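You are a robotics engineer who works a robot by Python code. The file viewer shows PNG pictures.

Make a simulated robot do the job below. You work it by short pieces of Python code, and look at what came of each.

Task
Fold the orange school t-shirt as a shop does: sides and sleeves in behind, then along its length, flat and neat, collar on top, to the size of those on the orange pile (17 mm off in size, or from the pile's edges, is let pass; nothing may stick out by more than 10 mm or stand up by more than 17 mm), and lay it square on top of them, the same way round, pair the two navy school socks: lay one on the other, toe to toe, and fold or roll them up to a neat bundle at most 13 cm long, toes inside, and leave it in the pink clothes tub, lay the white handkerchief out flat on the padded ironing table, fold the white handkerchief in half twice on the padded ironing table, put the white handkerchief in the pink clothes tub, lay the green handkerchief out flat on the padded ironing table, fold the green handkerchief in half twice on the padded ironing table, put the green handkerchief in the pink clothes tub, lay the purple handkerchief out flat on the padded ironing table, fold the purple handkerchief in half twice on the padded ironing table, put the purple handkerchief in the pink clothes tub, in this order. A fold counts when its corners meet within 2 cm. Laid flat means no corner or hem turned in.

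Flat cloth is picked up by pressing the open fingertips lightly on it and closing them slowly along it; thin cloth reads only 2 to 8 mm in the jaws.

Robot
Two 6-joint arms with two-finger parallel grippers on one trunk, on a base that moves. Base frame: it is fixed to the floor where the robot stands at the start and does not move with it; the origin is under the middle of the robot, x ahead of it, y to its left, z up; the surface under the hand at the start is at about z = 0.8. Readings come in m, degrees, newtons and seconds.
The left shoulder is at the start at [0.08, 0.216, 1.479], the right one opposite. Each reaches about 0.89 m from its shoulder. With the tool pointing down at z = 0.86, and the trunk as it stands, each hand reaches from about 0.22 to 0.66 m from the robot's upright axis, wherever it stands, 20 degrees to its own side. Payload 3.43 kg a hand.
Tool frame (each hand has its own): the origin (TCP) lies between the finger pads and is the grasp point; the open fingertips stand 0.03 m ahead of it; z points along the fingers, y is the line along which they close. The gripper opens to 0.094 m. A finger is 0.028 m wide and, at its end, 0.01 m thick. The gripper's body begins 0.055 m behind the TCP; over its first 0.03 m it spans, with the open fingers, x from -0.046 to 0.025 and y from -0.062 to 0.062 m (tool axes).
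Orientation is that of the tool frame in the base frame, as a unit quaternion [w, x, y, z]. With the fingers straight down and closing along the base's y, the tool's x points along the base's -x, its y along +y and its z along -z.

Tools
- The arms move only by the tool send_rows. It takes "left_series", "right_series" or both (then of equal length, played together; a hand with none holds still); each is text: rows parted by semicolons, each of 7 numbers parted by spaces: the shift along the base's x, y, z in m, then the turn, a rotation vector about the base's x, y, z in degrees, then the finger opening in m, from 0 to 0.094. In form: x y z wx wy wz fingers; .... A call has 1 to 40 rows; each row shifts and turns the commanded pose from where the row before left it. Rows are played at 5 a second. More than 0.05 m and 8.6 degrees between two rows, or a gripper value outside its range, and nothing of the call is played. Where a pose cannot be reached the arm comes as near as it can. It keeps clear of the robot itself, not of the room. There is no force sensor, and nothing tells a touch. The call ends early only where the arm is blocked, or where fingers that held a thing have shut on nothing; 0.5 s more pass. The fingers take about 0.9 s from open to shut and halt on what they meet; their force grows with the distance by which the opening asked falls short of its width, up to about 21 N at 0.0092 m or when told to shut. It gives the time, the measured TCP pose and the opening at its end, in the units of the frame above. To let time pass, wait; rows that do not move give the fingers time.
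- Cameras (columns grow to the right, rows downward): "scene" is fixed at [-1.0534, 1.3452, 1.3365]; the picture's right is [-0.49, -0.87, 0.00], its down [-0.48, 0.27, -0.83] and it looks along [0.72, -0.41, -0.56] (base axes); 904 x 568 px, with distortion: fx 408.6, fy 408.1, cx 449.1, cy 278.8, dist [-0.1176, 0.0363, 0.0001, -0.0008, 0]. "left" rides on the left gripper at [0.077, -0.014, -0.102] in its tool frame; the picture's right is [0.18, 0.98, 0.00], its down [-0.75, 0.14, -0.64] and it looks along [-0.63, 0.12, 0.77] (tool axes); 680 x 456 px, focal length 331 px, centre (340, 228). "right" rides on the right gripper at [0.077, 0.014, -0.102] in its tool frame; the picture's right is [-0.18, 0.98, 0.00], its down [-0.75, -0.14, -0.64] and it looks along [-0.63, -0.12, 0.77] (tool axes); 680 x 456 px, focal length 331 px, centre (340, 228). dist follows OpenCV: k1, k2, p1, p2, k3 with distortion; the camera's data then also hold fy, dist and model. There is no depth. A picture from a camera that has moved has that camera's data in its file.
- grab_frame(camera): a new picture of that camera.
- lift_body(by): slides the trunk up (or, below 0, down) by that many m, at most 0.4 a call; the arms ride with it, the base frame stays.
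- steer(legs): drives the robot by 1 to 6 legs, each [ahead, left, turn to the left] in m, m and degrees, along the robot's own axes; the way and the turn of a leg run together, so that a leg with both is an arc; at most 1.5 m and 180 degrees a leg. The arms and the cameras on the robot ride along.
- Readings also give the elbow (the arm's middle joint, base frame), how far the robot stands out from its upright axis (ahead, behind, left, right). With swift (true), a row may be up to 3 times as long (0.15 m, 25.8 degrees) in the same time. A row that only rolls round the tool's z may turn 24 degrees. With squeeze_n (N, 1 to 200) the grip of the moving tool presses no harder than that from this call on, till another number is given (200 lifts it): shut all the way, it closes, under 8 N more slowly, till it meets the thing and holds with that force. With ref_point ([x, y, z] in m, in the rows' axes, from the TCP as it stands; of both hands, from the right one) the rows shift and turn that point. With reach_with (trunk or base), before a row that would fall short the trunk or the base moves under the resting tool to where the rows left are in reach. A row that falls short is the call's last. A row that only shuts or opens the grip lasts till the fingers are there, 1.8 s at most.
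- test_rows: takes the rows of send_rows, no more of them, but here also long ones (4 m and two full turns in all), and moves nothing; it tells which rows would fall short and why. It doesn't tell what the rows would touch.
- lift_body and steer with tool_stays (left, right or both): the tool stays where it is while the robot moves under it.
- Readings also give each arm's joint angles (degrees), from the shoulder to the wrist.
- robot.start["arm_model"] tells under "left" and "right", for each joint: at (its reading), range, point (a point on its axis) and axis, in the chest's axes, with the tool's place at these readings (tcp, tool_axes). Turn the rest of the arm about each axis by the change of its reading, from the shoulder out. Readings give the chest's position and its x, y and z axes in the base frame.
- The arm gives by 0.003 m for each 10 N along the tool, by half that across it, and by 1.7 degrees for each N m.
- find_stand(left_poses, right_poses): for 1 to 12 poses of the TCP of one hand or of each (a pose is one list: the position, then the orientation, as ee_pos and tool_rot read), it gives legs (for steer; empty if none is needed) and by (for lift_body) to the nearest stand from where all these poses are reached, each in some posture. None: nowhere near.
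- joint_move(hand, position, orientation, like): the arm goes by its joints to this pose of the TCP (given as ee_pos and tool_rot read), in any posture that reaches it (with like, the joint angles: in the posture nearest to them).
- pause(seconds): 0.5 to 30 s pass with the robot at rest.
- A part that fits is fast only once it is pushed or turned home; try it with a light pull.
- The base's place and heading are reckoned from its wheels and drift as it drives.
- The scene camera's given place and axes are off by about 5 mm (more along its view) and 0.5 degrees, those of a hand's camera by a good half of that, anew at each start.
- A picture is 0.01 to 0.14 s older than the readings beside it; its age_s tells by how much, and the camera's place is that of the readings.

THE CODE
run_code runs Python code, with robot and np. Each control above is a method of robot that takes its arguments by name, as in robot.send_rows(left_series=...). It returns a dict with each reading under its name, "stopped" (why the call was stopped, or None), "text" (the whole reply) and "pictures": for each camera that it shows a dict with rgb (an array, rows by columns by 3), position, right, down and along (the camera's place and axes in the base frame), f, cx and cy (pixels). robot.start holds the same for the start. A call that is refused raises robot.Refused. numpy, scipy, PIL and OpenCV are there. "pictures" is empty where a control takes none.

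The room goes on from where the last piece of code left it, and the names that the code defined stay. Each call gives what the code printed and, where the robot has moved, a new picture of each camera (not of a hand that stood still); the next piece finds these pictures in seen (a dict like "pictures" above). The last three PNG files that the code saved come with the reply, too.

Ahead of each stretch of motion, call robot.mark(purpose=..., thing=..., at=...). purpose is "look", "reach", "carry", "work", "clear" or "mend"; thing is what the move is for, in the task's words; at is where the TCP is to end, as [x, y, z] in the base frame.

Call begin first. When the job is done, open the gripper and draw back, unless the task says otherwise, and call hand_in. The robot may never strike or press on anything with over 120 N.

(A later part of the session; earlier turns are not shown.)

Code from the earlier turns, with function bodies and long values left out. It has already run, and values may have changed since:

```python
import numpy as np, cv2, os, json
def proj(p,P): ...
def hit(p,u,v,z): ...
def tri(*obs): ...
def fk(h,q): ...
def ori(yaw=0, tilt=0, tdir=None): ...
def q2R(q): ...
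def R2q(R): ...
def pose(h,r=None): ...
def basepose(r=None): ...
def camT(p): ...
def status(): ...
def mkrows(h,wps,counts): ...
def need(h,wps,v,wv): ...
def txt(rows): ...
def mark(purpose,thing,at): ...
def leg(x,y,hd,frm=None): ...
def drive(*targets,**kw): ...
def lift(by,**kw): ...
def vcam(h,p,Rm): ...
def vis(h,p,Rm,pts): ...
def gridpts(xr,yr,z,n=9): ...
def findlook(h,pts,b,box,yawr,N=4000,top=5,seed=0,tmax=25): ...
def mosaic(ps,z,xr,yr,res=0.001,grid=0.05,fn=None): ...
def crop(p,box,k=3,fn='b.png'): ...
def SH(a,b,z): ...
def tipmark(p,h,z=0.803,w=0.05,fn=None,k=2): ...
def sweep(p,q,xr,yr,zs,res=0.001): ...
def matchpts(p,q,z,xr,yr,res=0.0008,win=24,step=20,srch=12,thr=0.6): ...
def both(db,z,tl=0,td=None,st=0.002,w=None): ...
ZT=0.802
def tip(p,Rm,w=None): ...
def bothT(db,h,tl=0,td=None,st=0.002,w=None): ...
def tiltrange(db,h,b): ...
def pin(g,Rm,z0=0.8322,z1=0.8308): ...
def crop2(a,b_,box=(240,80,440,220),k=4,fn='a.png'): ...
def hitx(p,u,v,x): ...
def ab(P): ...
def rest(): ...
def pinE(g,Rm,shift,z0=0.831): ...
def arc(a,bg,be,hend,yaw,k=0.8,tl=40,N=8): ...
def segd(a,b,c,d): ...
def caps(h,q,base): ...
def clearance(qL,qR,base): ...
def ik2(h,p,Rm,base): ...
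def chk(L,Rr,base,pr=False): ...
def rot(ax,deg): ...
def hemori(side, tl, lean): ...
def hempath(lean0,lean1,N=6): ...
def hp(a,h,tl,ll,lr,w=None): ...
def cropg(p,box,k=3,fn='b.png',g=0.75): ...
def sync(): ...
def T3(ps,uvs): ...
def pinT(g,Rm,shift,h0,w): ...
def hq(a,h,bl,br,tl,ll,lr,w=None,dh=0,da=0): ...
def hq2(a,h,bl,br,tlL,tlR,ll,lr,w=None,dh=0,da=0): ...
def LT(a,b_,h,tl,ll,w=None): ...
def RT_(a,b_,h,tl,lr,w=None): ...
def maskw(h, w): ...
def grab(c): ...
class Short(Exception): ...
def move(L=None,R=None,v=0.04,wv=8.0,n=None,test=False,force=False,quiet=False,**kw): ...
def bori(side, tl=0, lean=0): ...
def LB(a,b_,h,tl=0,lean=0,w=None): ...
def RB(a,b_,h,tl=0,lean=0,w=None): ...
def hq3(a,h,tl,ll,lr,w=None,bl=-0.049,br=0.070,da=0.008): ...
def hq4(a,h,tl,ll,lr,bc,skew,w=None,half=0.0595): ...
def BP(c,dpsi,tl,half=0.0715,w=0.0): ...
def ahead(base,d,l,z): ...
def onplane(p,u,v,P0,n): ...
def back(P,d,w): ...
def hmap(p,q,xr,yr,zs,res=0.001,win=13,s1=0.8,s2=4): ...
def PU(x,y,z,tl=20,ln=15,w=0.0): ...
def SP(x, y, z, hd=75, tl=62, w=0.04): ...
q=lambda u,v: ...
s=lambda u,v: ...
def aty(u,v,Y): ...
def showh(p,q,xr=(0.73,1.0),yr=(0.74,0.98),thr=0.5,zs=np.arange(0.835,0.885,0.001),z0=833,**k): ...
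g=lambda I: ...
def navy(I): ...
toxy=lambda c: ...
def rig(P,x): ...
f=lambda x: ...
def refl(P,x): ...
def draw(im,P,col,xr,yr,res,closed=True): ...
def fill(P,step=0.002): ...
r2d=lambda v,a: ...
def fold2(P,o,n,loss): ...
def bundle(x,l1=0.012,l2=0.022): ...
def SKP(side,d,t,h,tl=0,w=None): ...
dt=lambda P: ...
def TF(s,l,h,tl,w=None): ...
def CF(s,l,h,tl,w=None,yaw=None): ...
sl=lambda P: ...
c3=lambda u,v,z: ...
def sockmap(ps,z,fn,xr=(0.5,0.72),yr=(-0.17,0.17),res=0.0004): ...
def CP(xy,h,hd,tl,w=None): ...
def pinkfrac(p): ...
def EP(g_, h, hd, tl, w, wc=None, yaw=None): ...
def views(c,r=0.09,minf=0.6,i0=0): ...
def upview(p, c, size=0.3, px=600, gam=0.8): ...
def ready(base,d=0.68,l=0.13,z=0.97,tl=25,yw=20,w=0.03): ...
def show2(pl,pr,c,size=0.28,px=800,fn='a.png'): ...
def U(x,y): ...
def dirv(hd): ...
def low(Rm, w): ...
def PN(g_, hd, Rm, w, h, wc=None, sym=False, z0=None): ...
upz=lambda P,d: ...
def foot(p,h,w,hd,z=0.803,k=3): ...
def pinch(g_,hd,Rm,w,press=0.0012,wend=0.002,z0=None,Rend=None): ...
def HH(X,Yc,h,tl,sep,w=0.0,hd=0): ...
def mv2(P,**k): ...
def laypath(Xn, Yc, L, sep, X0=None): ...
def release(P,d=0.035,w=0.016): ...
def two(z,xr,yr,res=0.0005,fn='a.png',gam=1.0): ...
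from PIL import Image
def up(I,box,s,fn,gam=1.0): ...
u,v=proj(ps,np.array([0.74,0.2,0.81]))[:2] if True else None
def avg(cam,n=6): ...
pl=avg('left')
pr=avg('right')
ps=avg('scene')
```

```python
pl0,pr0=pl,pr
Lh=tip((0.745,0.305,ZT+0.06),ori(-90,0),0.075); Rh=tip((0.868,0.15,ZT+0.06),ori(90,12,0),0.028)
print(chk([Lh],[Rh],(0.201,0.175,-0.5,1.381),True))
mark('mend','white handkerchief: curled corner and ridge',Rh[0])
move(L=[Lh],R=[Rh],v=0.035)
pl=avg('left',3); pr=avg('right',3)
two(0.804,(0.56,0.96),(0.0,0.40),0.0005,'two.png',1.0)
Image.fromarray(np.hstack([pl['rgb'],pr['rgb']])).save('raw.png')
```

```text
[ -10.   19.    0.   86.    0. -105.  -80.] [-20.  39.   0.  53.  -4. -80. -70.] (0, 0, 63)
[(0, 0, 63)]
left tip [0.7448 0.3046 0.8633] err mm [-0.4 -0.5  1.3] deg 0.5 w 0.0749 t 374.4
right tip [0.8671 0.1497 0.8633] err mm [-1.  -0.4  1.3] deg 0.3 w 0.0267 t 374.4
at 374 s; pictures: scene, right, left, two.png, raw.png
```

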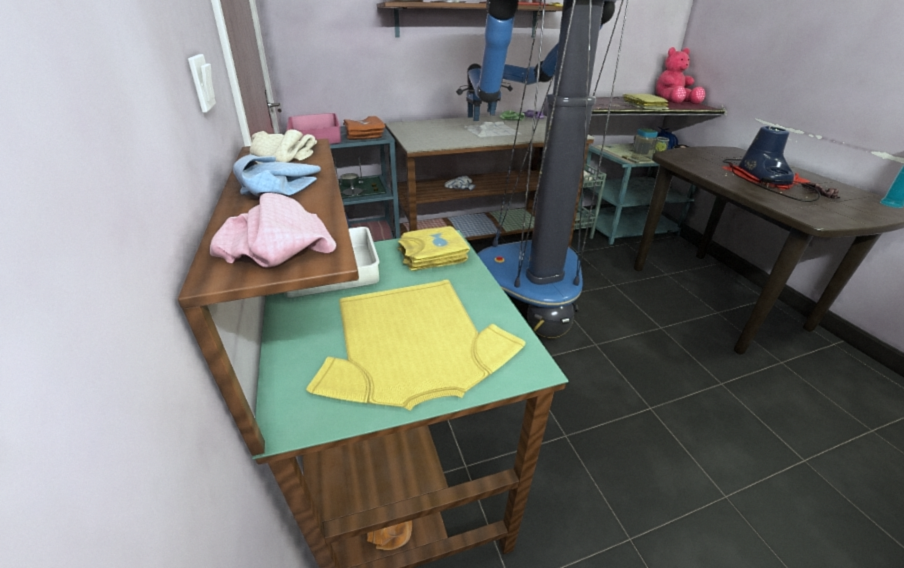

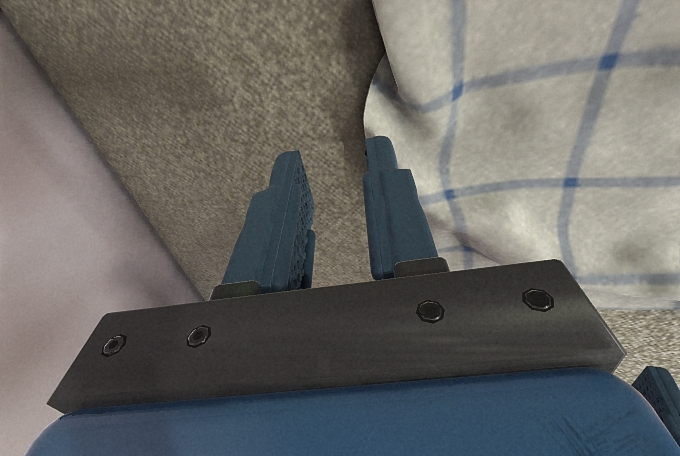

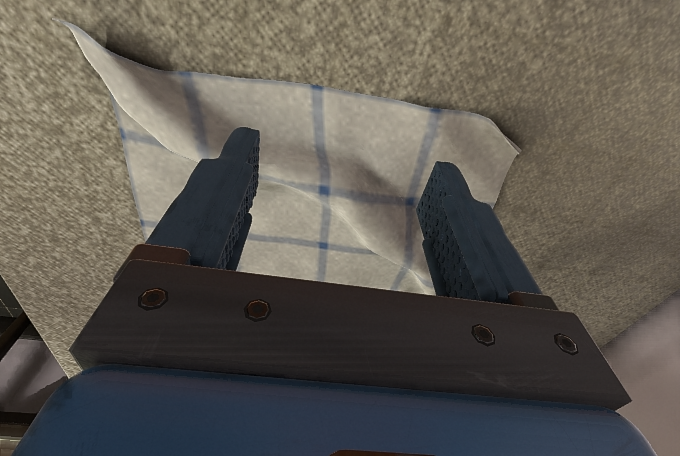

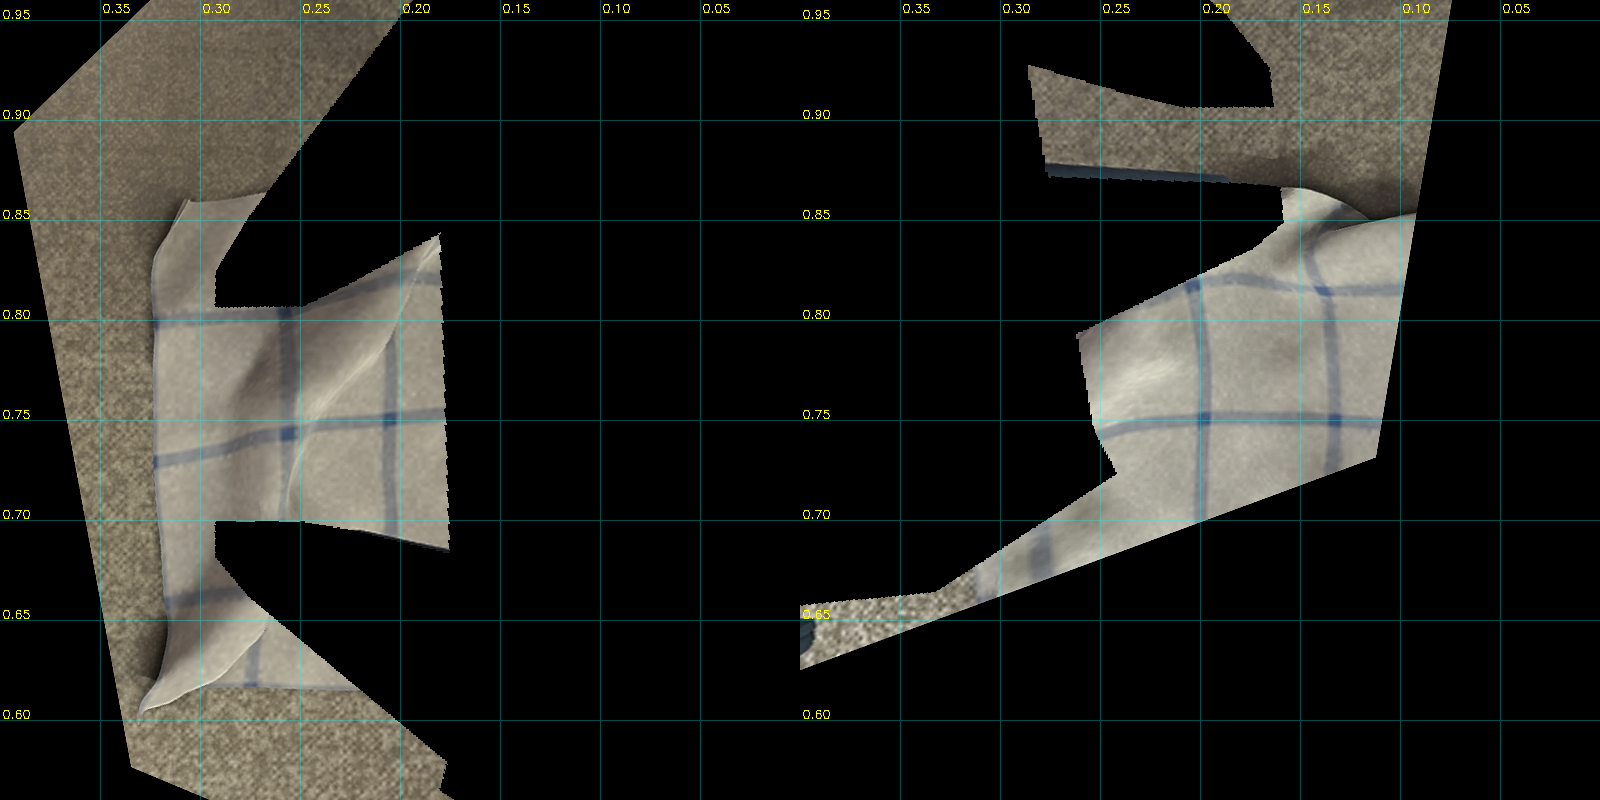

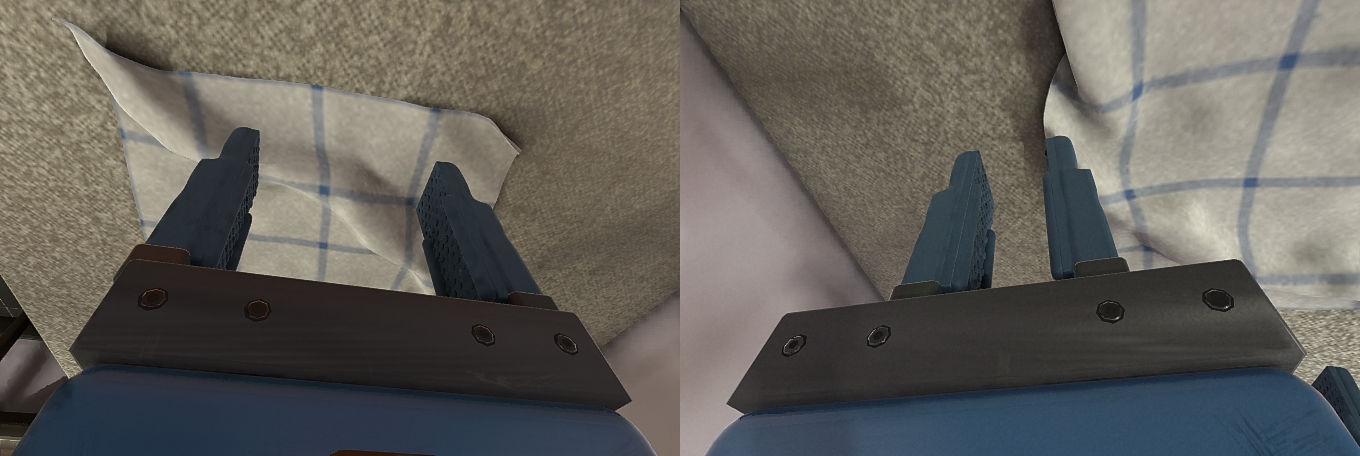

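```python
print('nl corner',tri((pl0,233,74),(pl,66,21)))
print('fl corner',tri((pl0,508,135),(pl,520,150)))
print('cross 0.815,0.135',tri((pr0,230.5,174),(pr,457,91)))
print('cross mid L',tri((pl,324,190),(pr,566,276)))
print('cross mid',tri((pl,323,245),(pr,571,182)))
print('cross far mid',tri((pr,449,194),(pr0,210,224)))
print(pr['position'],pl['position'])
showh(pr0,pr,xr=(0.72,0.90),yr=(0.07,0.25),thr=0.45,zs=np.arange(0.798,0.835,0.001),z0=802)
cropg(pr,(330,0,480,220),5,'a.png',0.8)
```

```text
nl corner (array([0.6106, 0.3336, 0.8134]), [array([0. , 0.2]), array([ 0. , -0.2])])
fl corner (array([0.8505, 0.3123, 0.818 ]), [array([ 0.4, -0.9]), array([-0.6,  1.4])])
cross 0.815,0.135 (array([0.8151, 0.1363, 0.8072]), [array([0.4, 0.9]), array([-0.4, -1.8])])
cross mid L (array([0.7422, 0.2649, 0.8172]), [array([-0.5,  0.1]), array([-0.5,  0. ])])
cross mid (array([0.7498, 0.2012, 0.7998]), [array([-1.6,  0.3]), array([-2.5,  0.4])])
cross far mid (array([0.8203, 0.1593, 0.861 ]), [array([-0.6, -6.7]), array([0.4, 3.1])])
[0.8257 0.072  0.9879] [0.7298 0.3809 0.9941]
       230  218  206  194  182  170  158  146  134  122  110   98   86
0.885    .    .    .    .    .    .    .    .    .    .    .    .    .
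0.873    .   26    .    .    .    .    .    .    .    .    0    .    .
0.861    .    .    .    .    .    .    .   14   14    .    .    .    .
0.849    .    .    .    .    .    .    .    9    9    .   15   15    .
0.837    .    .    .    .    .    .    .    9   11   14   16   19    .
0.825    .    .    .    .    .    .    6    8    7    6    6   30    .
0.813    .    .    .    .    .    .    .    6   23    5    5    .    .
0.801    .    .    .    .    .    .    .    .    .    4    .    .    .
0.789    .    .    .    .    .    .    .    .    .    .    .    .    .
0.777    .    .    .    .    .    .    .    .    .    .    .    .    .
0.765    .    .    .    .    .    .    .    .    .    .   28    .    .
0.753    .    .    .    .    .    .    .    .    .    .    .    .    .
0.741    .    .    .    .    .    .    .    .    .    .    .    .    .
at 374 s; pictures: a.png
```

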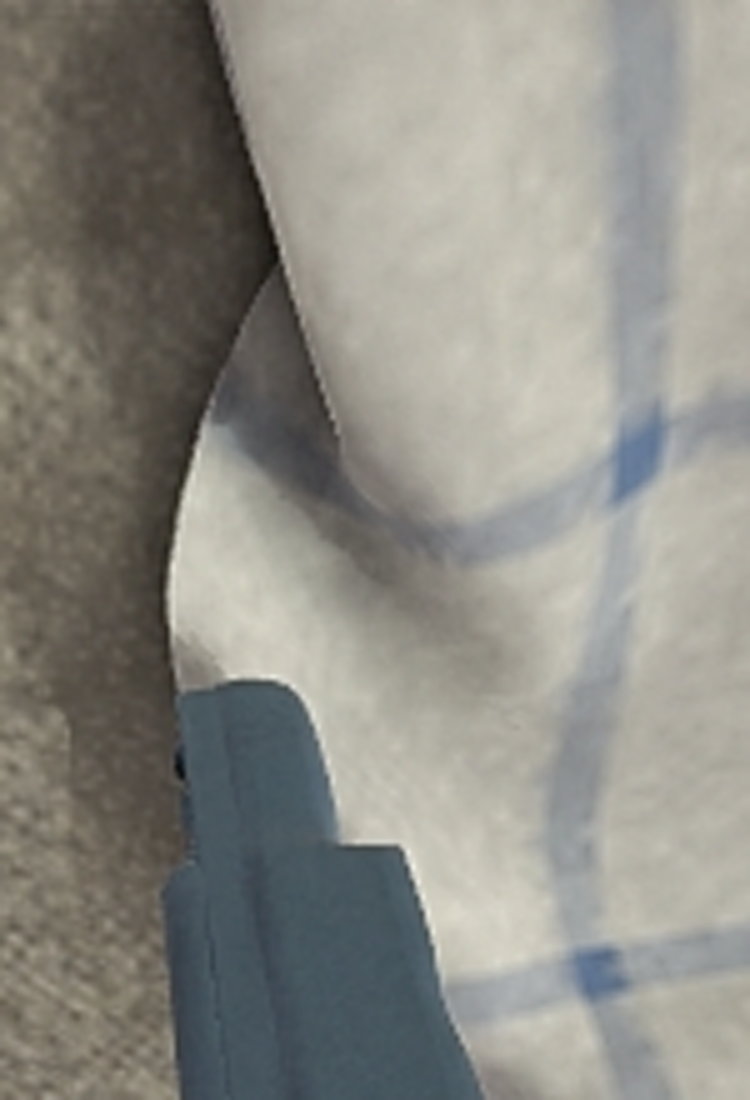

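```python
B=(0.201,0.175,-0.5,1.381)
Rr=ori(90,2,0); Rl=ori(-90,0)
gR=np.array([0.847,0.148])
Rw=pinch(gR,180,Rr,0.032,press=0.0008)
Lw=[tip((0.745,0.306,ZT+0.02),Rl,0.075),tip((0.745,0.306,ZT+0.0002),Rl,0.075),(None,None,0.075),(None,None,0.075)]
print(chk(Lw[:2],Rw[:2],B,True))
mark('mend','white handkerchief: curled corner and ridge',Rw[2][0])
move(L=Lw,R=Rw,n=[2,2,5,1])
pl=avg('left',2); pr=avg('right',2)
```

```text
[-10.  19.   0.  79.   0. -98. -80.] [-19.  55.   0.  12.  -1. -65. -72.] (0, 5, 69)
[-10.  19.   0.  76.   0. -94. -80.] [-19.  54.   0.  12.  -1. -63. -72.] (0, 9, 69)
[(0, 5, 69), (0, 9, 69)]
10 rows [2, 2, 5, 1] right hand would fall short: row 2, 4 (row 2: the arm is stretched; short by 0.005 m and 1.0 degrees; another posture of the arm reaches the last pose; with reach_with the robot looks for a place from which the rows are in reach)
Traceback (most recent call last):
  File "code195", line 9, in <module>
    move(L=Lw,R=Rw,n=[2,2,5,1])
    ~~~~^^^^^^^^^^^^^^^^^^^^^^^
  File "code69", line 15, in move
    if not ok and not force: raise Short()
                             ^^^^^^^^^^^^^
Short
at 374 s; pictures: scene
```

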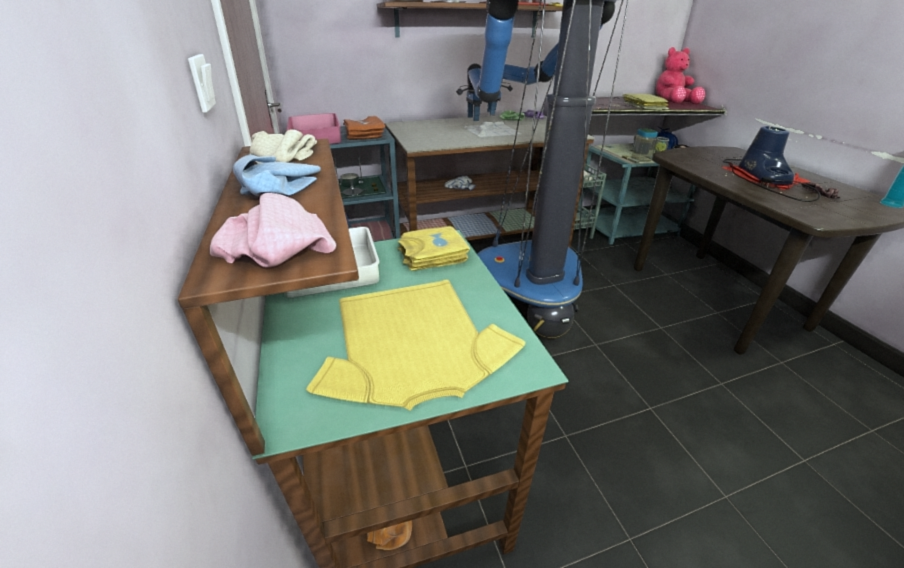

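```python
for cz in (1.341,1.32,1.30):
    B=(0.201,0.175,-0.5,cz)
    P=[HH(0.885,0.2,0.0,2,0.22),HH(0.86,0.2,0.06,10,0.22),HH(0.80,0.2,0.11,20,0.22),HH(0.74,0.2,0.115,28,0.22),HH(0.66,0.2,0.07,36,0.22),HH(0.62,0.2,0.02,40,0.22)]
    print(cz,chk(Lw[:2],Rw[:2],B),chk([p[0] for p in P],[p[1] for p in P],B))
```

```text
1.341 [(0, 0, 68), (0, 0, 68)] [(0, 0, 126), (0, 0, 126), (0, 0, 126), (0, 0, 126), (0, 0, 126), (0, 0, 126)]
1.32 [(0, 0, 68), (0, 0, 68)] [(0, 0, 126), (0, 0, 126), (0, 0, 126), (0, 0, 126), (0, 0, 126), (0, 0, 126)]
1.3 [(0, 0, 68), (0, 0, 68)] [(0, 0, 126), (0, 0, 126), (0, 0, 126), (0, 0, 126), (0, 0, 126), (0, 0, 126)]
at 374 s; pictures: none, as the robot has not moved
```

```python
mark('mend','white handkerchief: curled corner and ridge',Rw[2][0])
lift(-0.037); sync(); status()
Lw[0]=tip((0.745,0.306,ZT+0.012),Rl,0.075)
move(L=Lw,R=Rw,n=[2,2,5,1])
pl=avg('left',2); pr=avg('right',2)
```

```text
left [0.7448 0.3044 0.857 ] z-axis [ 0.011  0.004 -1.   ] yaw -89.9 w 0.0749 q [-10.3, 19.0, 0.0, 86.5, -0.3, -104.9, -79.4]
right [0.8607 0.1498 0.8555] z-axis [ 0.212  0.003 -0.977] yaw 89.8 w 0.0267 q [-19.8, 37.9, 0.0, 54.2, -3.9, -80.6, -70.2]
base [ 0.2005  0.1754 -0.5     1.3438] t 375.5 stopped None
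left [0.7448 0.3044 0.857 ] z-axis [ 0.011  0.004 -1.   ] yaw -89.9 w 0.0749 q [-10.3, 19.0, 0.0, 86.5, -0.3, -104.9, -79.4]
right [0.8607 0.1498 0.8555] z-axis [ 0.212  0.003 -0.977] yaw 89.8 w 0.0267 q [-19.8, 37.9, 0.0, 54.2, -3.9, -80.6, -70.2]
base [ 0.2005  0.1754 -0.5     1.3438] t 375.5 stopped None
left tip [0.7448 0.3059 0.8019] err mm [-0.2 -0.  -0.3] deg 0.2 w 0.0749 t 377.7
right tip [0.8489 0.1477 0.8022] err mm [ 0.9 -0.3  0.7] deg 0.1 w 0.0018 t 377.7
at 378 s; pictures: scene, right, left
```

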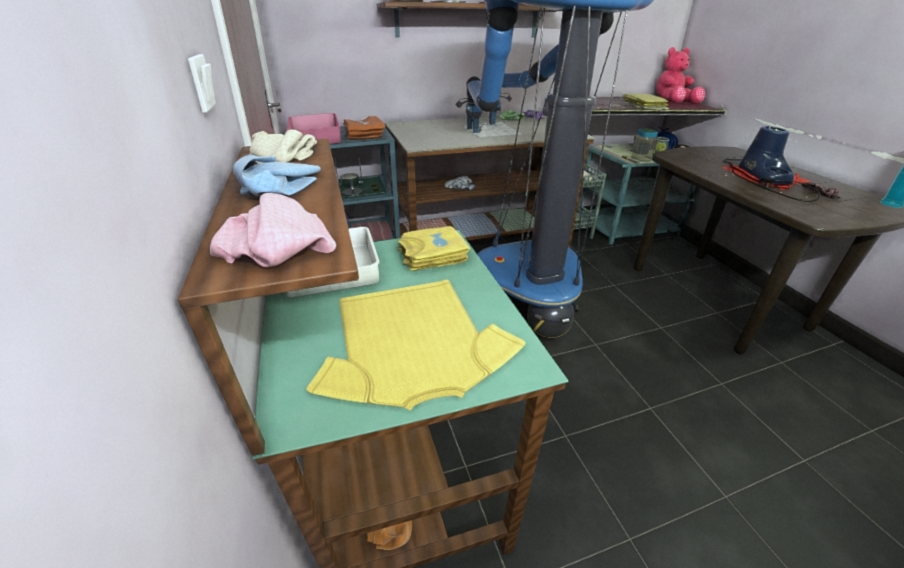

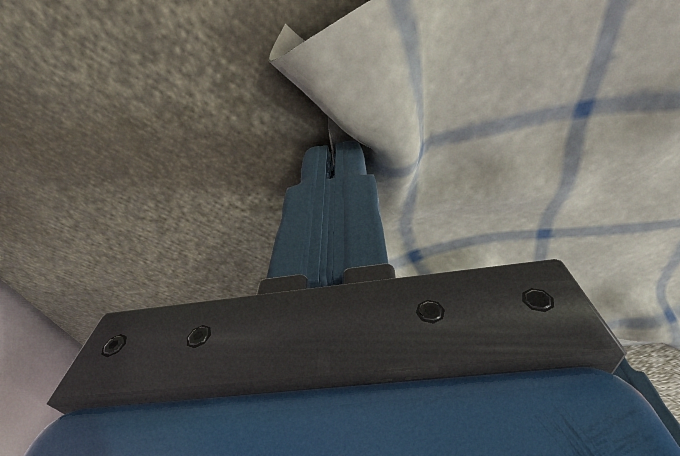

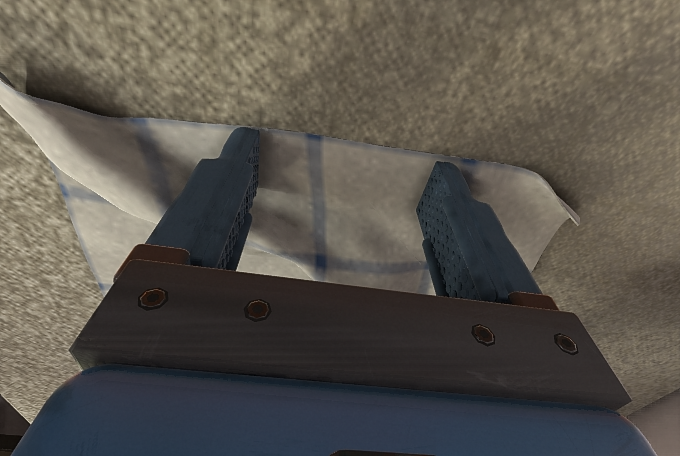

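```python
Lw=[tip((0.754,0.3115,ZT-0.0003),Rl,0.075),tip((0.764,0.317,ZT-0.0003),Rl,0.075)]
Rw=[tip((0.848,0.149,ZT+0.022),Rr,0.0),tip((0.846,0.150,ZT+0.048),Rr,0.0)]
move(L=Lw,R=Rw,n=[2,3])
pl=avg('left',2); pr=avg('right',2)
```

```text
left tip [0.7636 0.3168 0.8018] err mm [-0.4 -0.1  0.1] deg 0.2 w 0.0749 t 379.1
right tip [0.8458 0.1492 0.8502] err mm [-0.2 -0.8  0.2] deg 0.2 w 0.0018 t 379.1
at 379 s; pictures: scene, right, left
```

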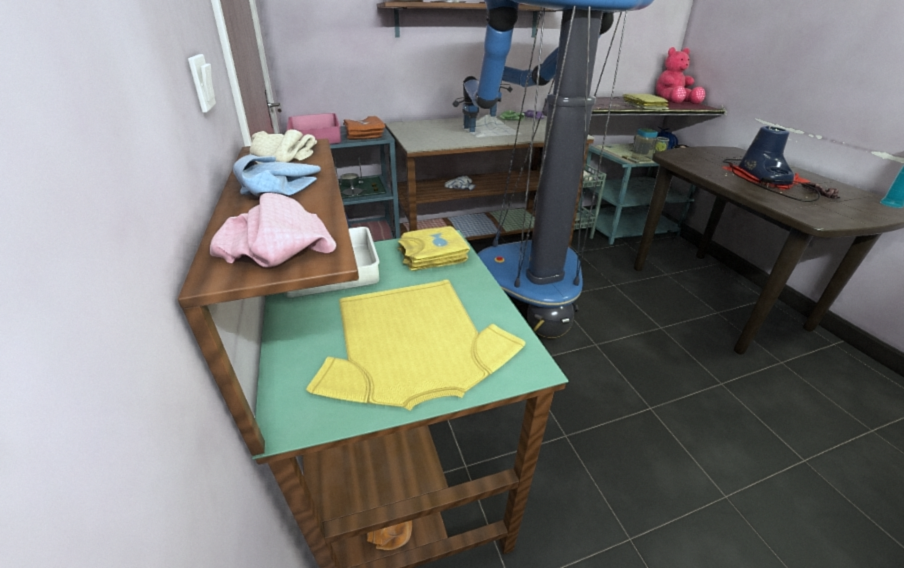

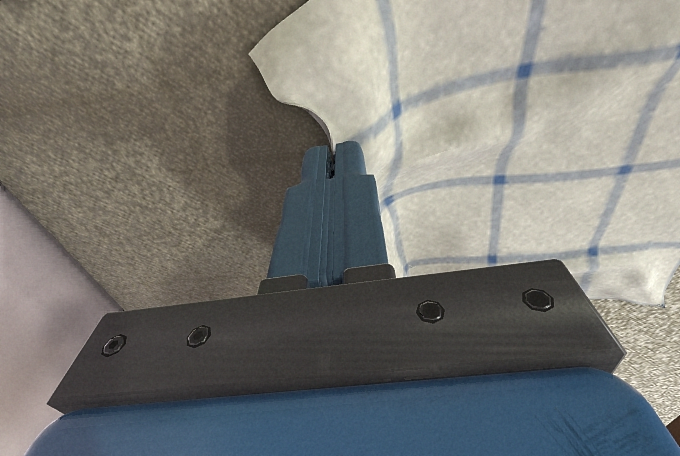

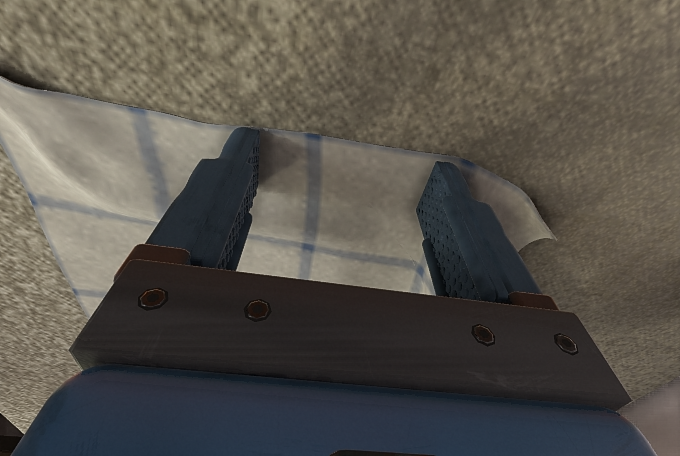

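```python
R12=ori(90,10,0); L12=ori(-90,10,0)
Rw=[tip((0.854,0.149,ZT+0.022),Rr,0.0),tip((0.858,0.147,ZT+0.004),Rr,0.0),tip((0.874,0.146,ZT+0.004),Rr,0.024),tip((0.895,0.143,ZT+0.005),Rr,0.028),tip((0.893,0.135,ZT+0.035),ori(90,4,0),0.028),tip((0.875,0.10,ZT+0.11),R12,0.028)]
Lw=[(None,None,0.075),(None,None,0.075),(None,None,0.075),tip((0.764,0.317,ZT+0.008),Rl,0.075),tip((0.775,0.318,ZT+0.04),Rl,0.07),tip((0.86,0.32,ZT+0.11),L12,0.028)]
mark('clear','white handkerchief',Rw[-1][0])
move(L=Lw,R=Rw,n=[2,2,3,2,1,3])
pl=avg('left',3); pr=avg('right',3); ps=avg('scene',6)
two(0.804,(0.56,0.96),(0.0,0.40),0.0005,'two.png',1.0)
cropg(ps,(450,100,545,160),10,'b.png',0.8)
```

```text
13 rows [2, 2, 3, 2, 1, 3] right hand would fall short: row 8, 9 (row 8: the arm is stretched; short by 0.012 m and 0.0 degrees; another posture of the arm reaches the last pose; with reach_with the robot looks for a place from which the rows are in reach)
Traceback (most recent call last):
  File "code199", line 6, in <module>
    move(L=Lw,R=Rw,n=[2,2,3,2,1,3])
    ~~~~^^^^^^^^^^^^^^^^^^^^^^^^^^^
  File "code69", line 15, in move
    if not ok and not force: raise Short()
                             ^^^^^^^^^^^^^
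Short
at 379 s; pictures: scene
```

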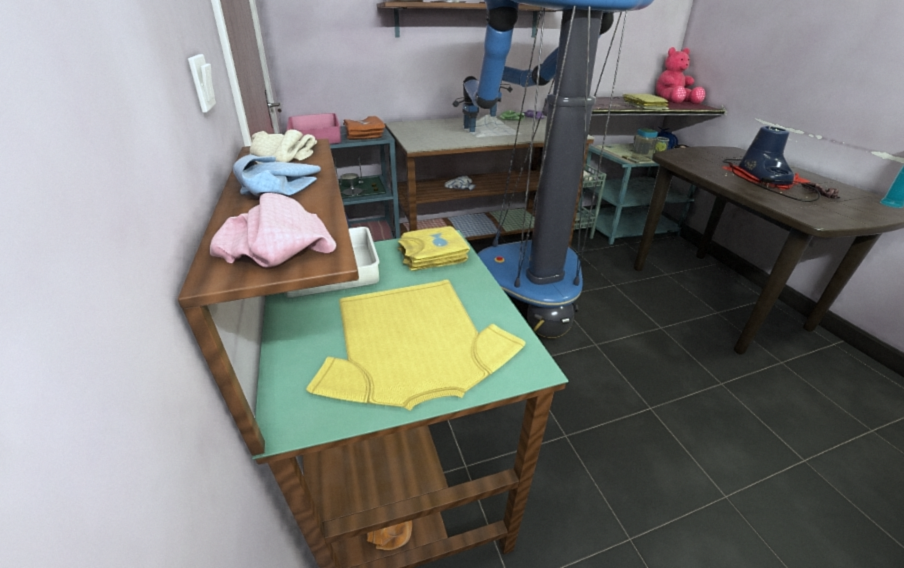

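```python
Rw=[tip((0.854,0.149,ZT+0.022),ori(90,4,0),0.0),tip((0.858,0.147,ZT+0.005),ori(90,6,0),0.0),tip((0.874,0.146,ZT+0.006),ori(90,8,0),0.024),tip((0.893,0.143,ZT+0.007),R12,0.028),tip((0.892,0.135,ZT+0.035),R12,0.028),tip((0.875,0.10,ZT+0.11),R12,0.028)]
move(L=Lw,R=Rw,n=[2,2,3,2,1,3])
pl=avg('left',3); pr=avg('right',3); ps=avg('scene',6)
two(0.804,(0.56,0.96),(0.0,0.40),0.0005,'two.png',1.0)
cropg(ps,(450,100,545,160),10,'b.png',0.8)
```

```text
left tip [0.8601 0.3202 0.9117] err mm [ 0.3  0.2 -0.2] deg 0.5 w 0.0278 t 382.4
right tip [0.8753 0.0991 0.9112] err mm [ 0.3 -0.9 -0.7] deg 0.2 w 0.0282 t 382.4
at 382 s; pictures: scene, right, left, two.png, b.png
```

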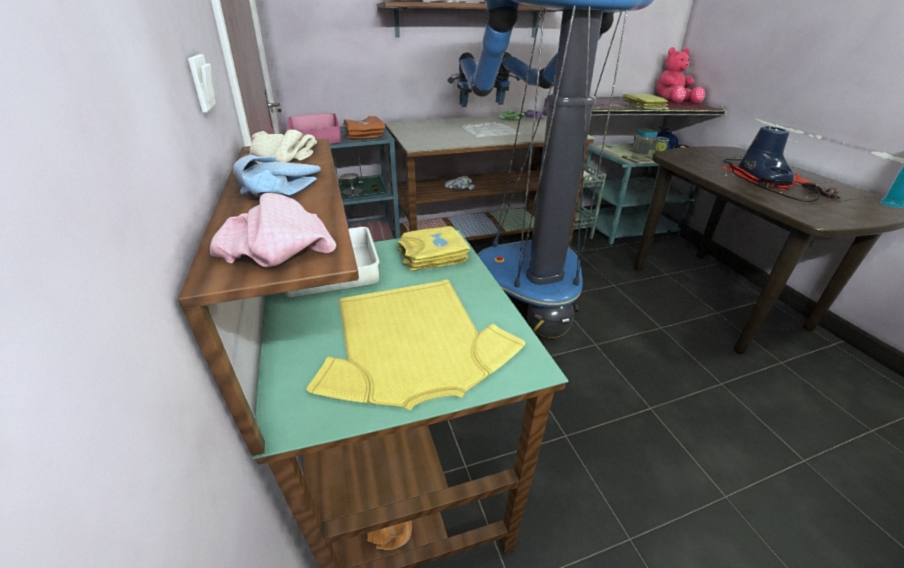

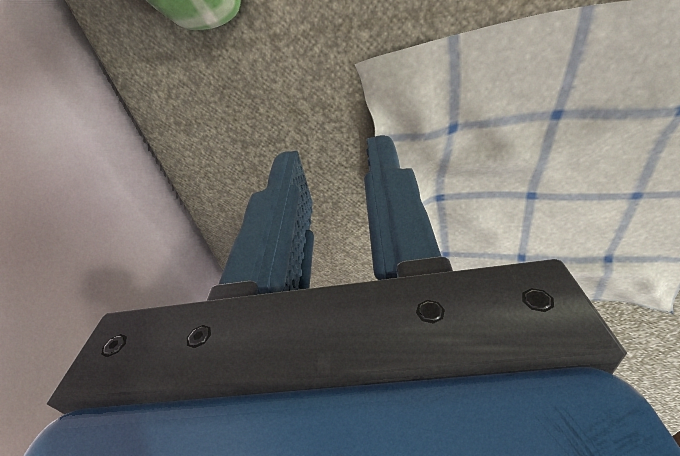

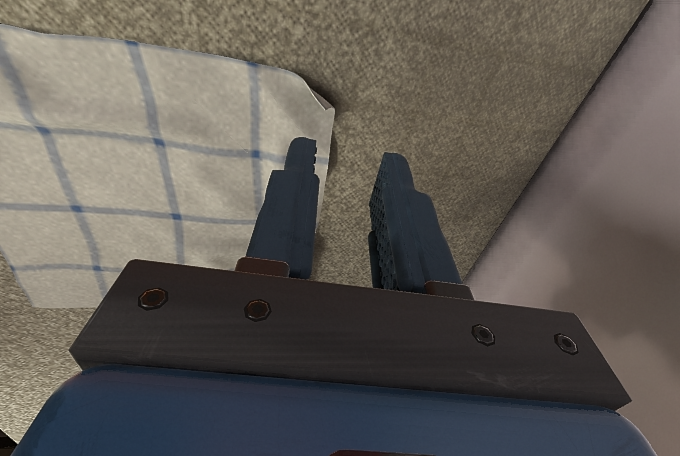

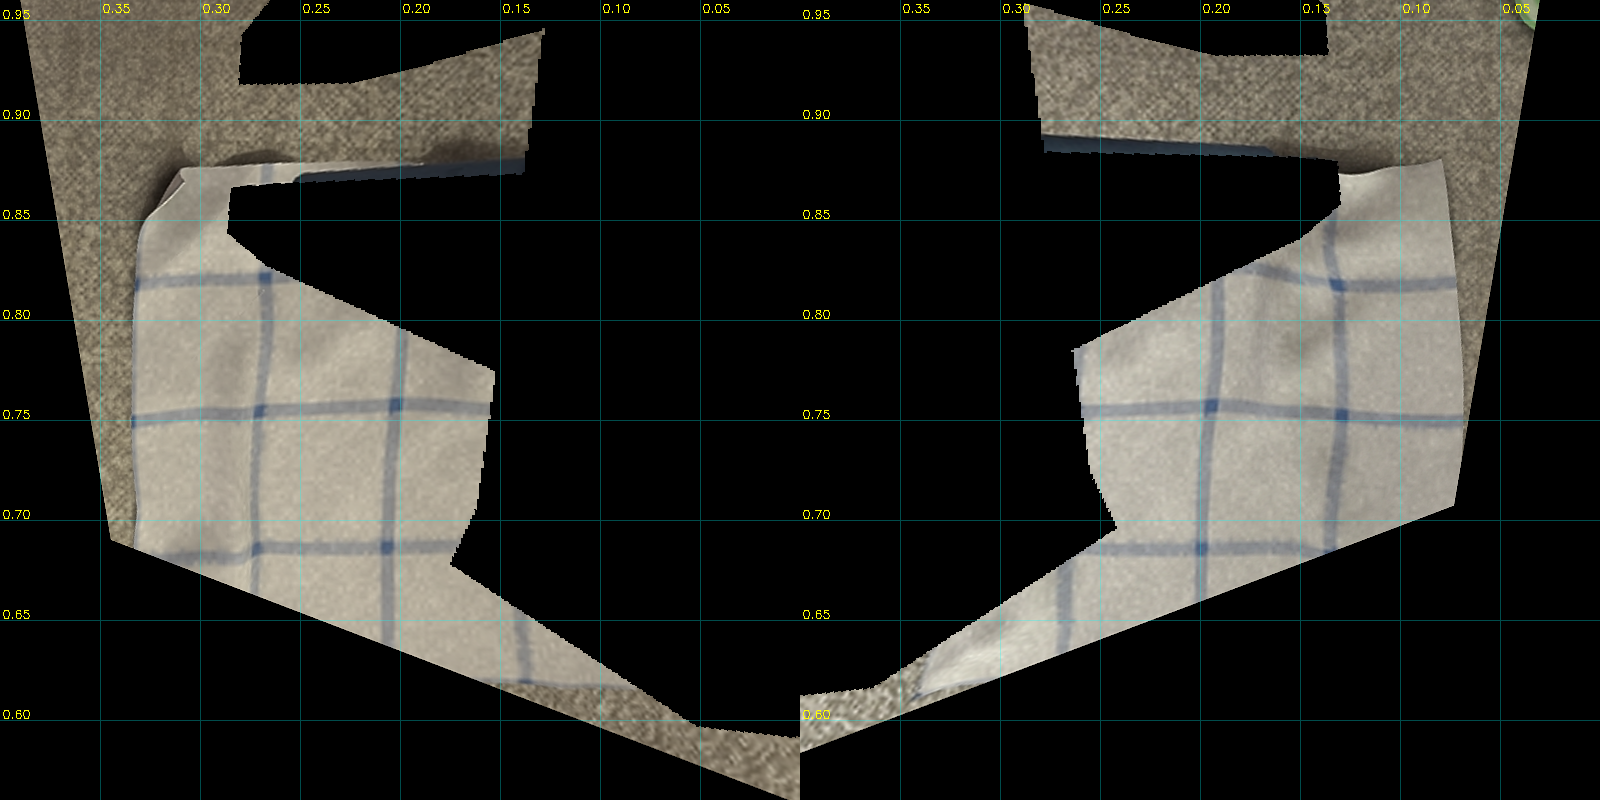

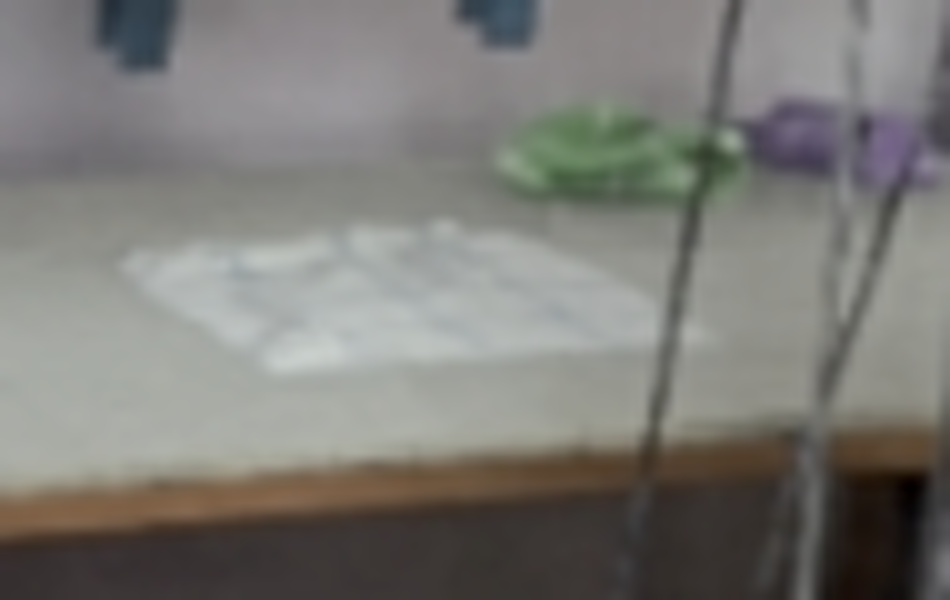

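```python
cropg(pl,(260,50,360,170),8,'a.png',0.7)
print(pl['position'])
for z in (0.81,0.815,0.82,0.825): print(z,hit(pl,326,109,z),hit(pl,333,108,z),hit(pl,306,83,z))
```

```text
[0.8246 0.397  1.0383]
0.81 [0.8688 0.3107 0.81  ] [0.8737 0.312  0.81  ] [0.8528 0.3264 0.81  ]
0.815 [0.8679 0.3126 0.815 ] [0.8726 0.3139 0.815 ] [0.8522 0.3279 0.815 ]
0.82 [0.8669 0.3145 0.82  ] [0.8715 0.3158 0.82  ] [0.8516 0.3295 0.82  ]
0.825 [0.8659 0.3164 0.825 ] [0.8704 0.3176 0.825 ] [0.8509 0.331  0.825 ]
at 382 s; pictures: a.png
```

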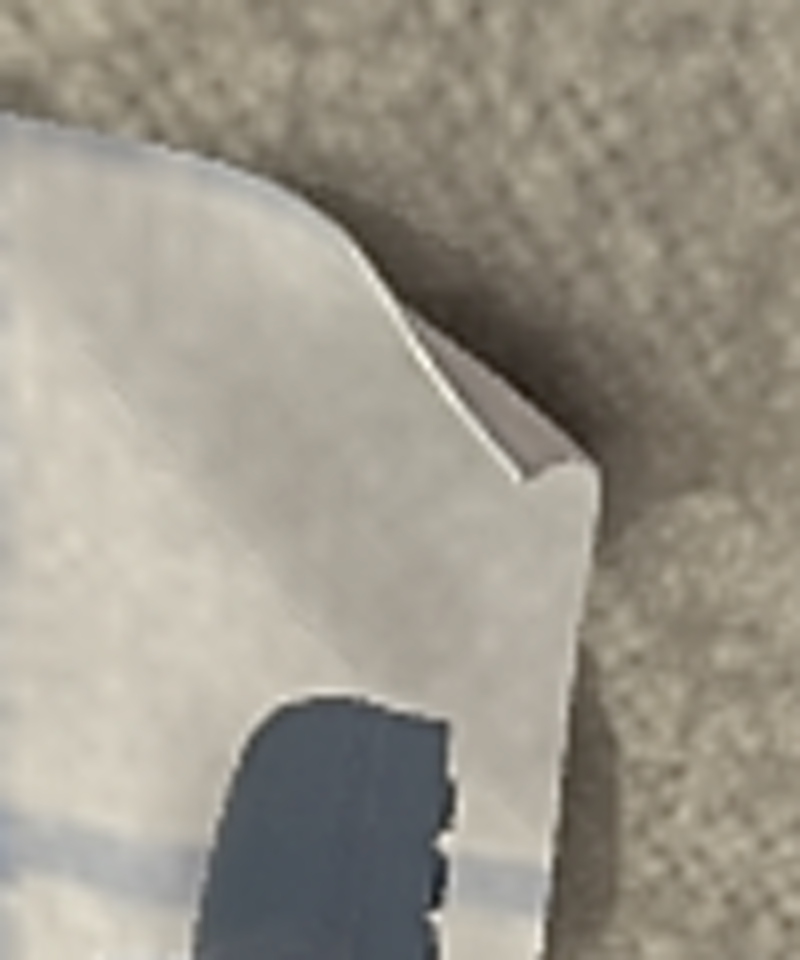

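```python
L6=ori(-90,7,0); R6=ori(90,7,0)
Lw=[PN((0.846,0.296),180,L6,0.028,0.03),PN((0.848,0.297),180,L6,0.028,0.0025),PN((0.877,0.320),180,L6,0.028,0.0022),PN((0.878,0.321),180,L6,0.028,-0.0008),(None,None,0.028),PN((0.878,0.321),180,L6,0.028,0.012),PN((0.858,0.318),180,L6,0.028,0.05)]
rh=PN((0.858,0.092),180,R6,0.028,0.05)
Rw=[PN((0.860,0.096),180,R6,0.028,0.075),rh]+[(None,None,0.028)]*5
mark('work','white handkerchief: smooth the corner flat',Lw[3][0])
move(L=Lw,R=Rw,n=[2,2,4,1,3,1,2])
pl=avg('left',3); pr=avg('right',3)
crop2(pl,pr,(220,20,460,220),3,'a.png')
```

```text
left tip [0.8712 0.3183 0.8537] err mm [-0.8  0.4 -0.8] deg 0.3 w 0.0278 t 386.0
right tip [0.873  0.0917 0.854 ] err mm [ 1.1 -0.4 -0.5] deg 0.2 w 0.0282 t 386.0
at 386 s; pictures: scene, right, left, a.png
```

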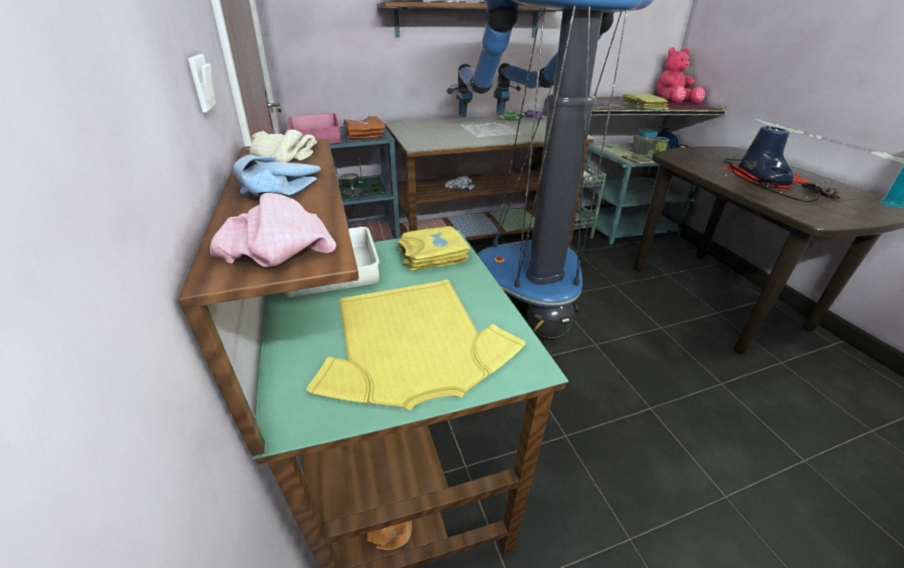

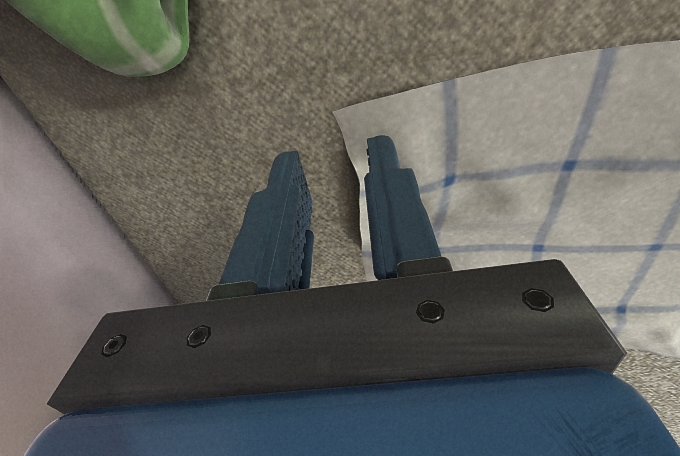

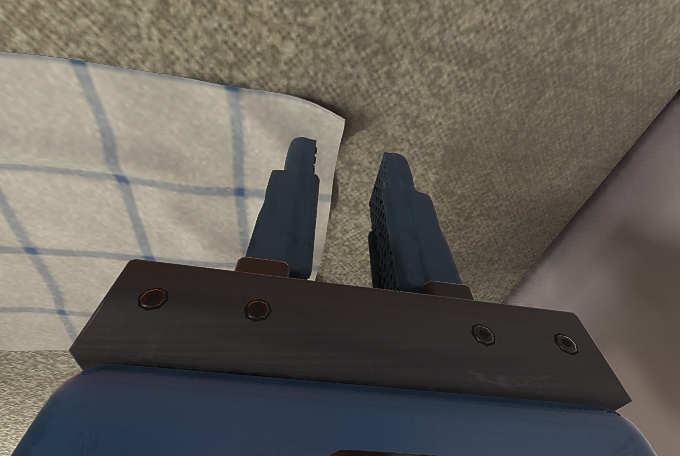

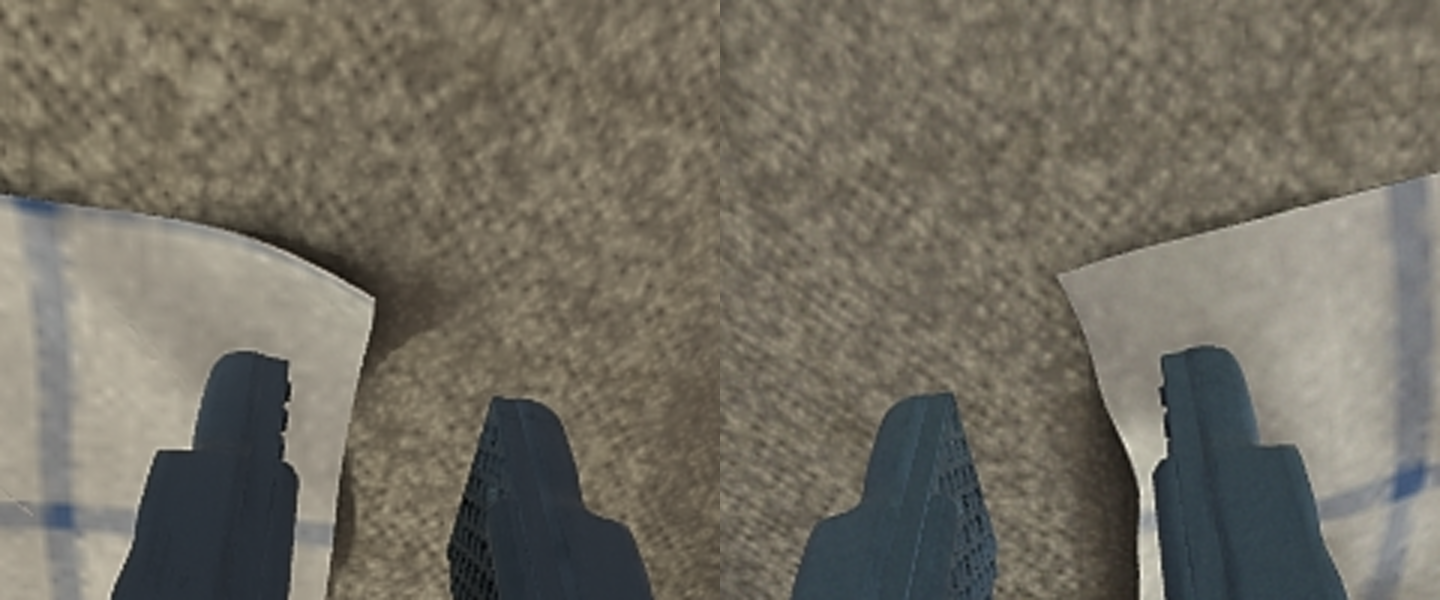

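```python
two(0.804,(0.58,0.94),(0.02,0.38),0.00045,'two.png',1.0)
print(hit(pl,345,119,0.81),hit(pl,345,119,0.804),hit(pr,333,111,0.805))
```

```text
[0.8776 0.3269 0.81  ] [0.8789 0.3245 0.804 ] [0.8807 0.0795 0.805 ]
at 386 s; pictures: two.png
```

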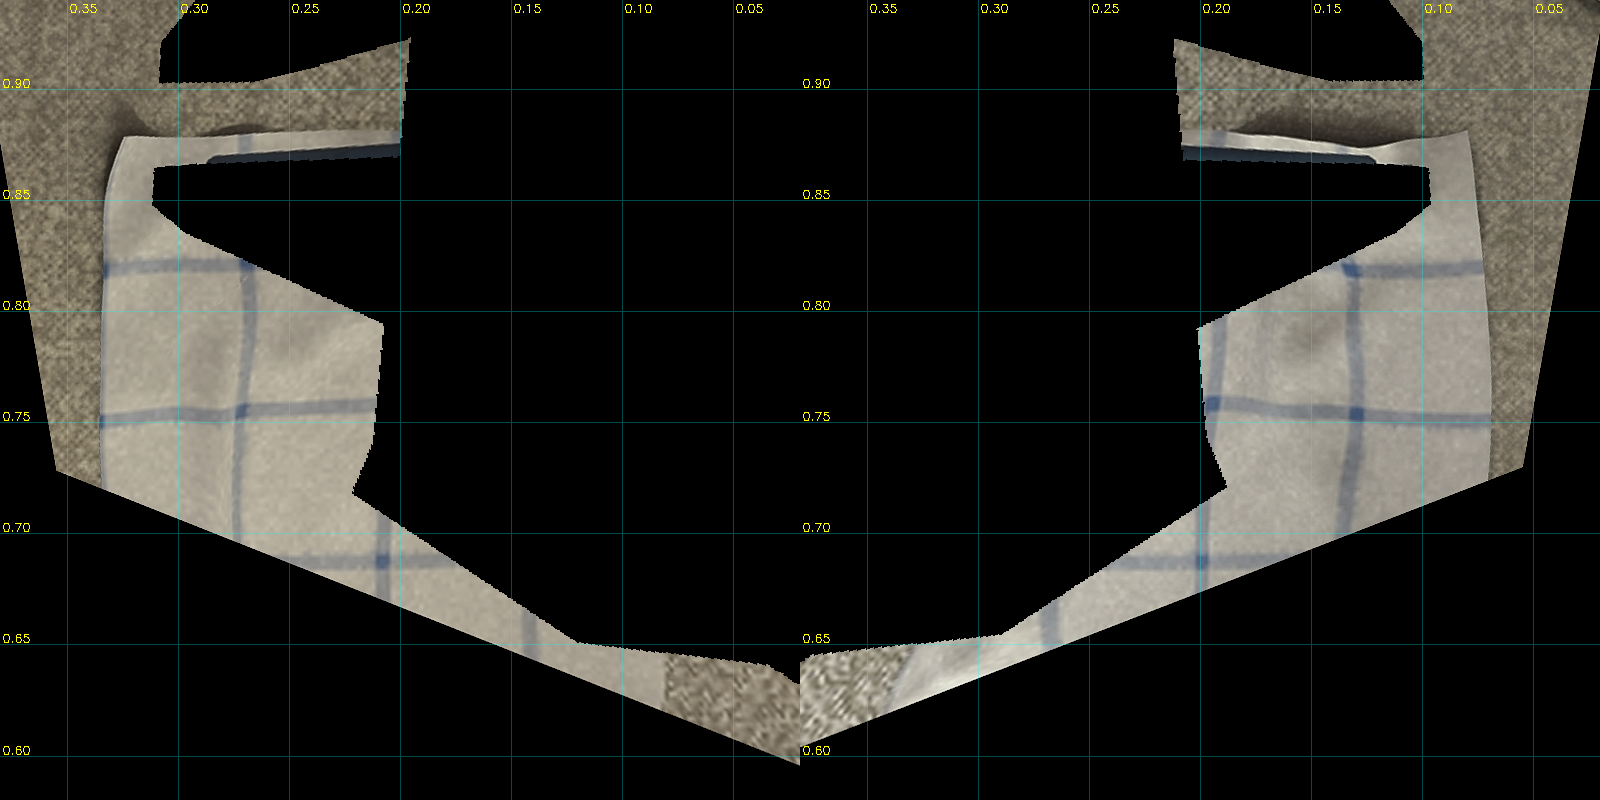

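```python
robot.pause(seconds=1.0)
Lw=pinch((0.859,0.315),180,ori(-90,2,0),0.028,press=0.0010)
Rw=pinch((0.861,0.094),180,ori(90,2,0),0.028,press=0.0010)
mark('reach','white handkerchief: far corners',Rw[2][0])
move(L=Lw,R=Rw,n=[2,2,5,1])
pl=avg('left',2); pr=avg('right',2)
crop2(pl,pr,(240,60,440,220),4,'a.png')
```

```text
left tip [0.8609 0.3151 0.8021] err mm [0.8 0.1 0.8] deg 0.1 w 0.0018 t 389.2
right tip [0.8626 0.0939 0.8017] err mm [ 0.6 -0.1  0.4] deg 0.1 w 0.0000 t 389.2
at 389 s; pictures: scene, right, left, a.png
```

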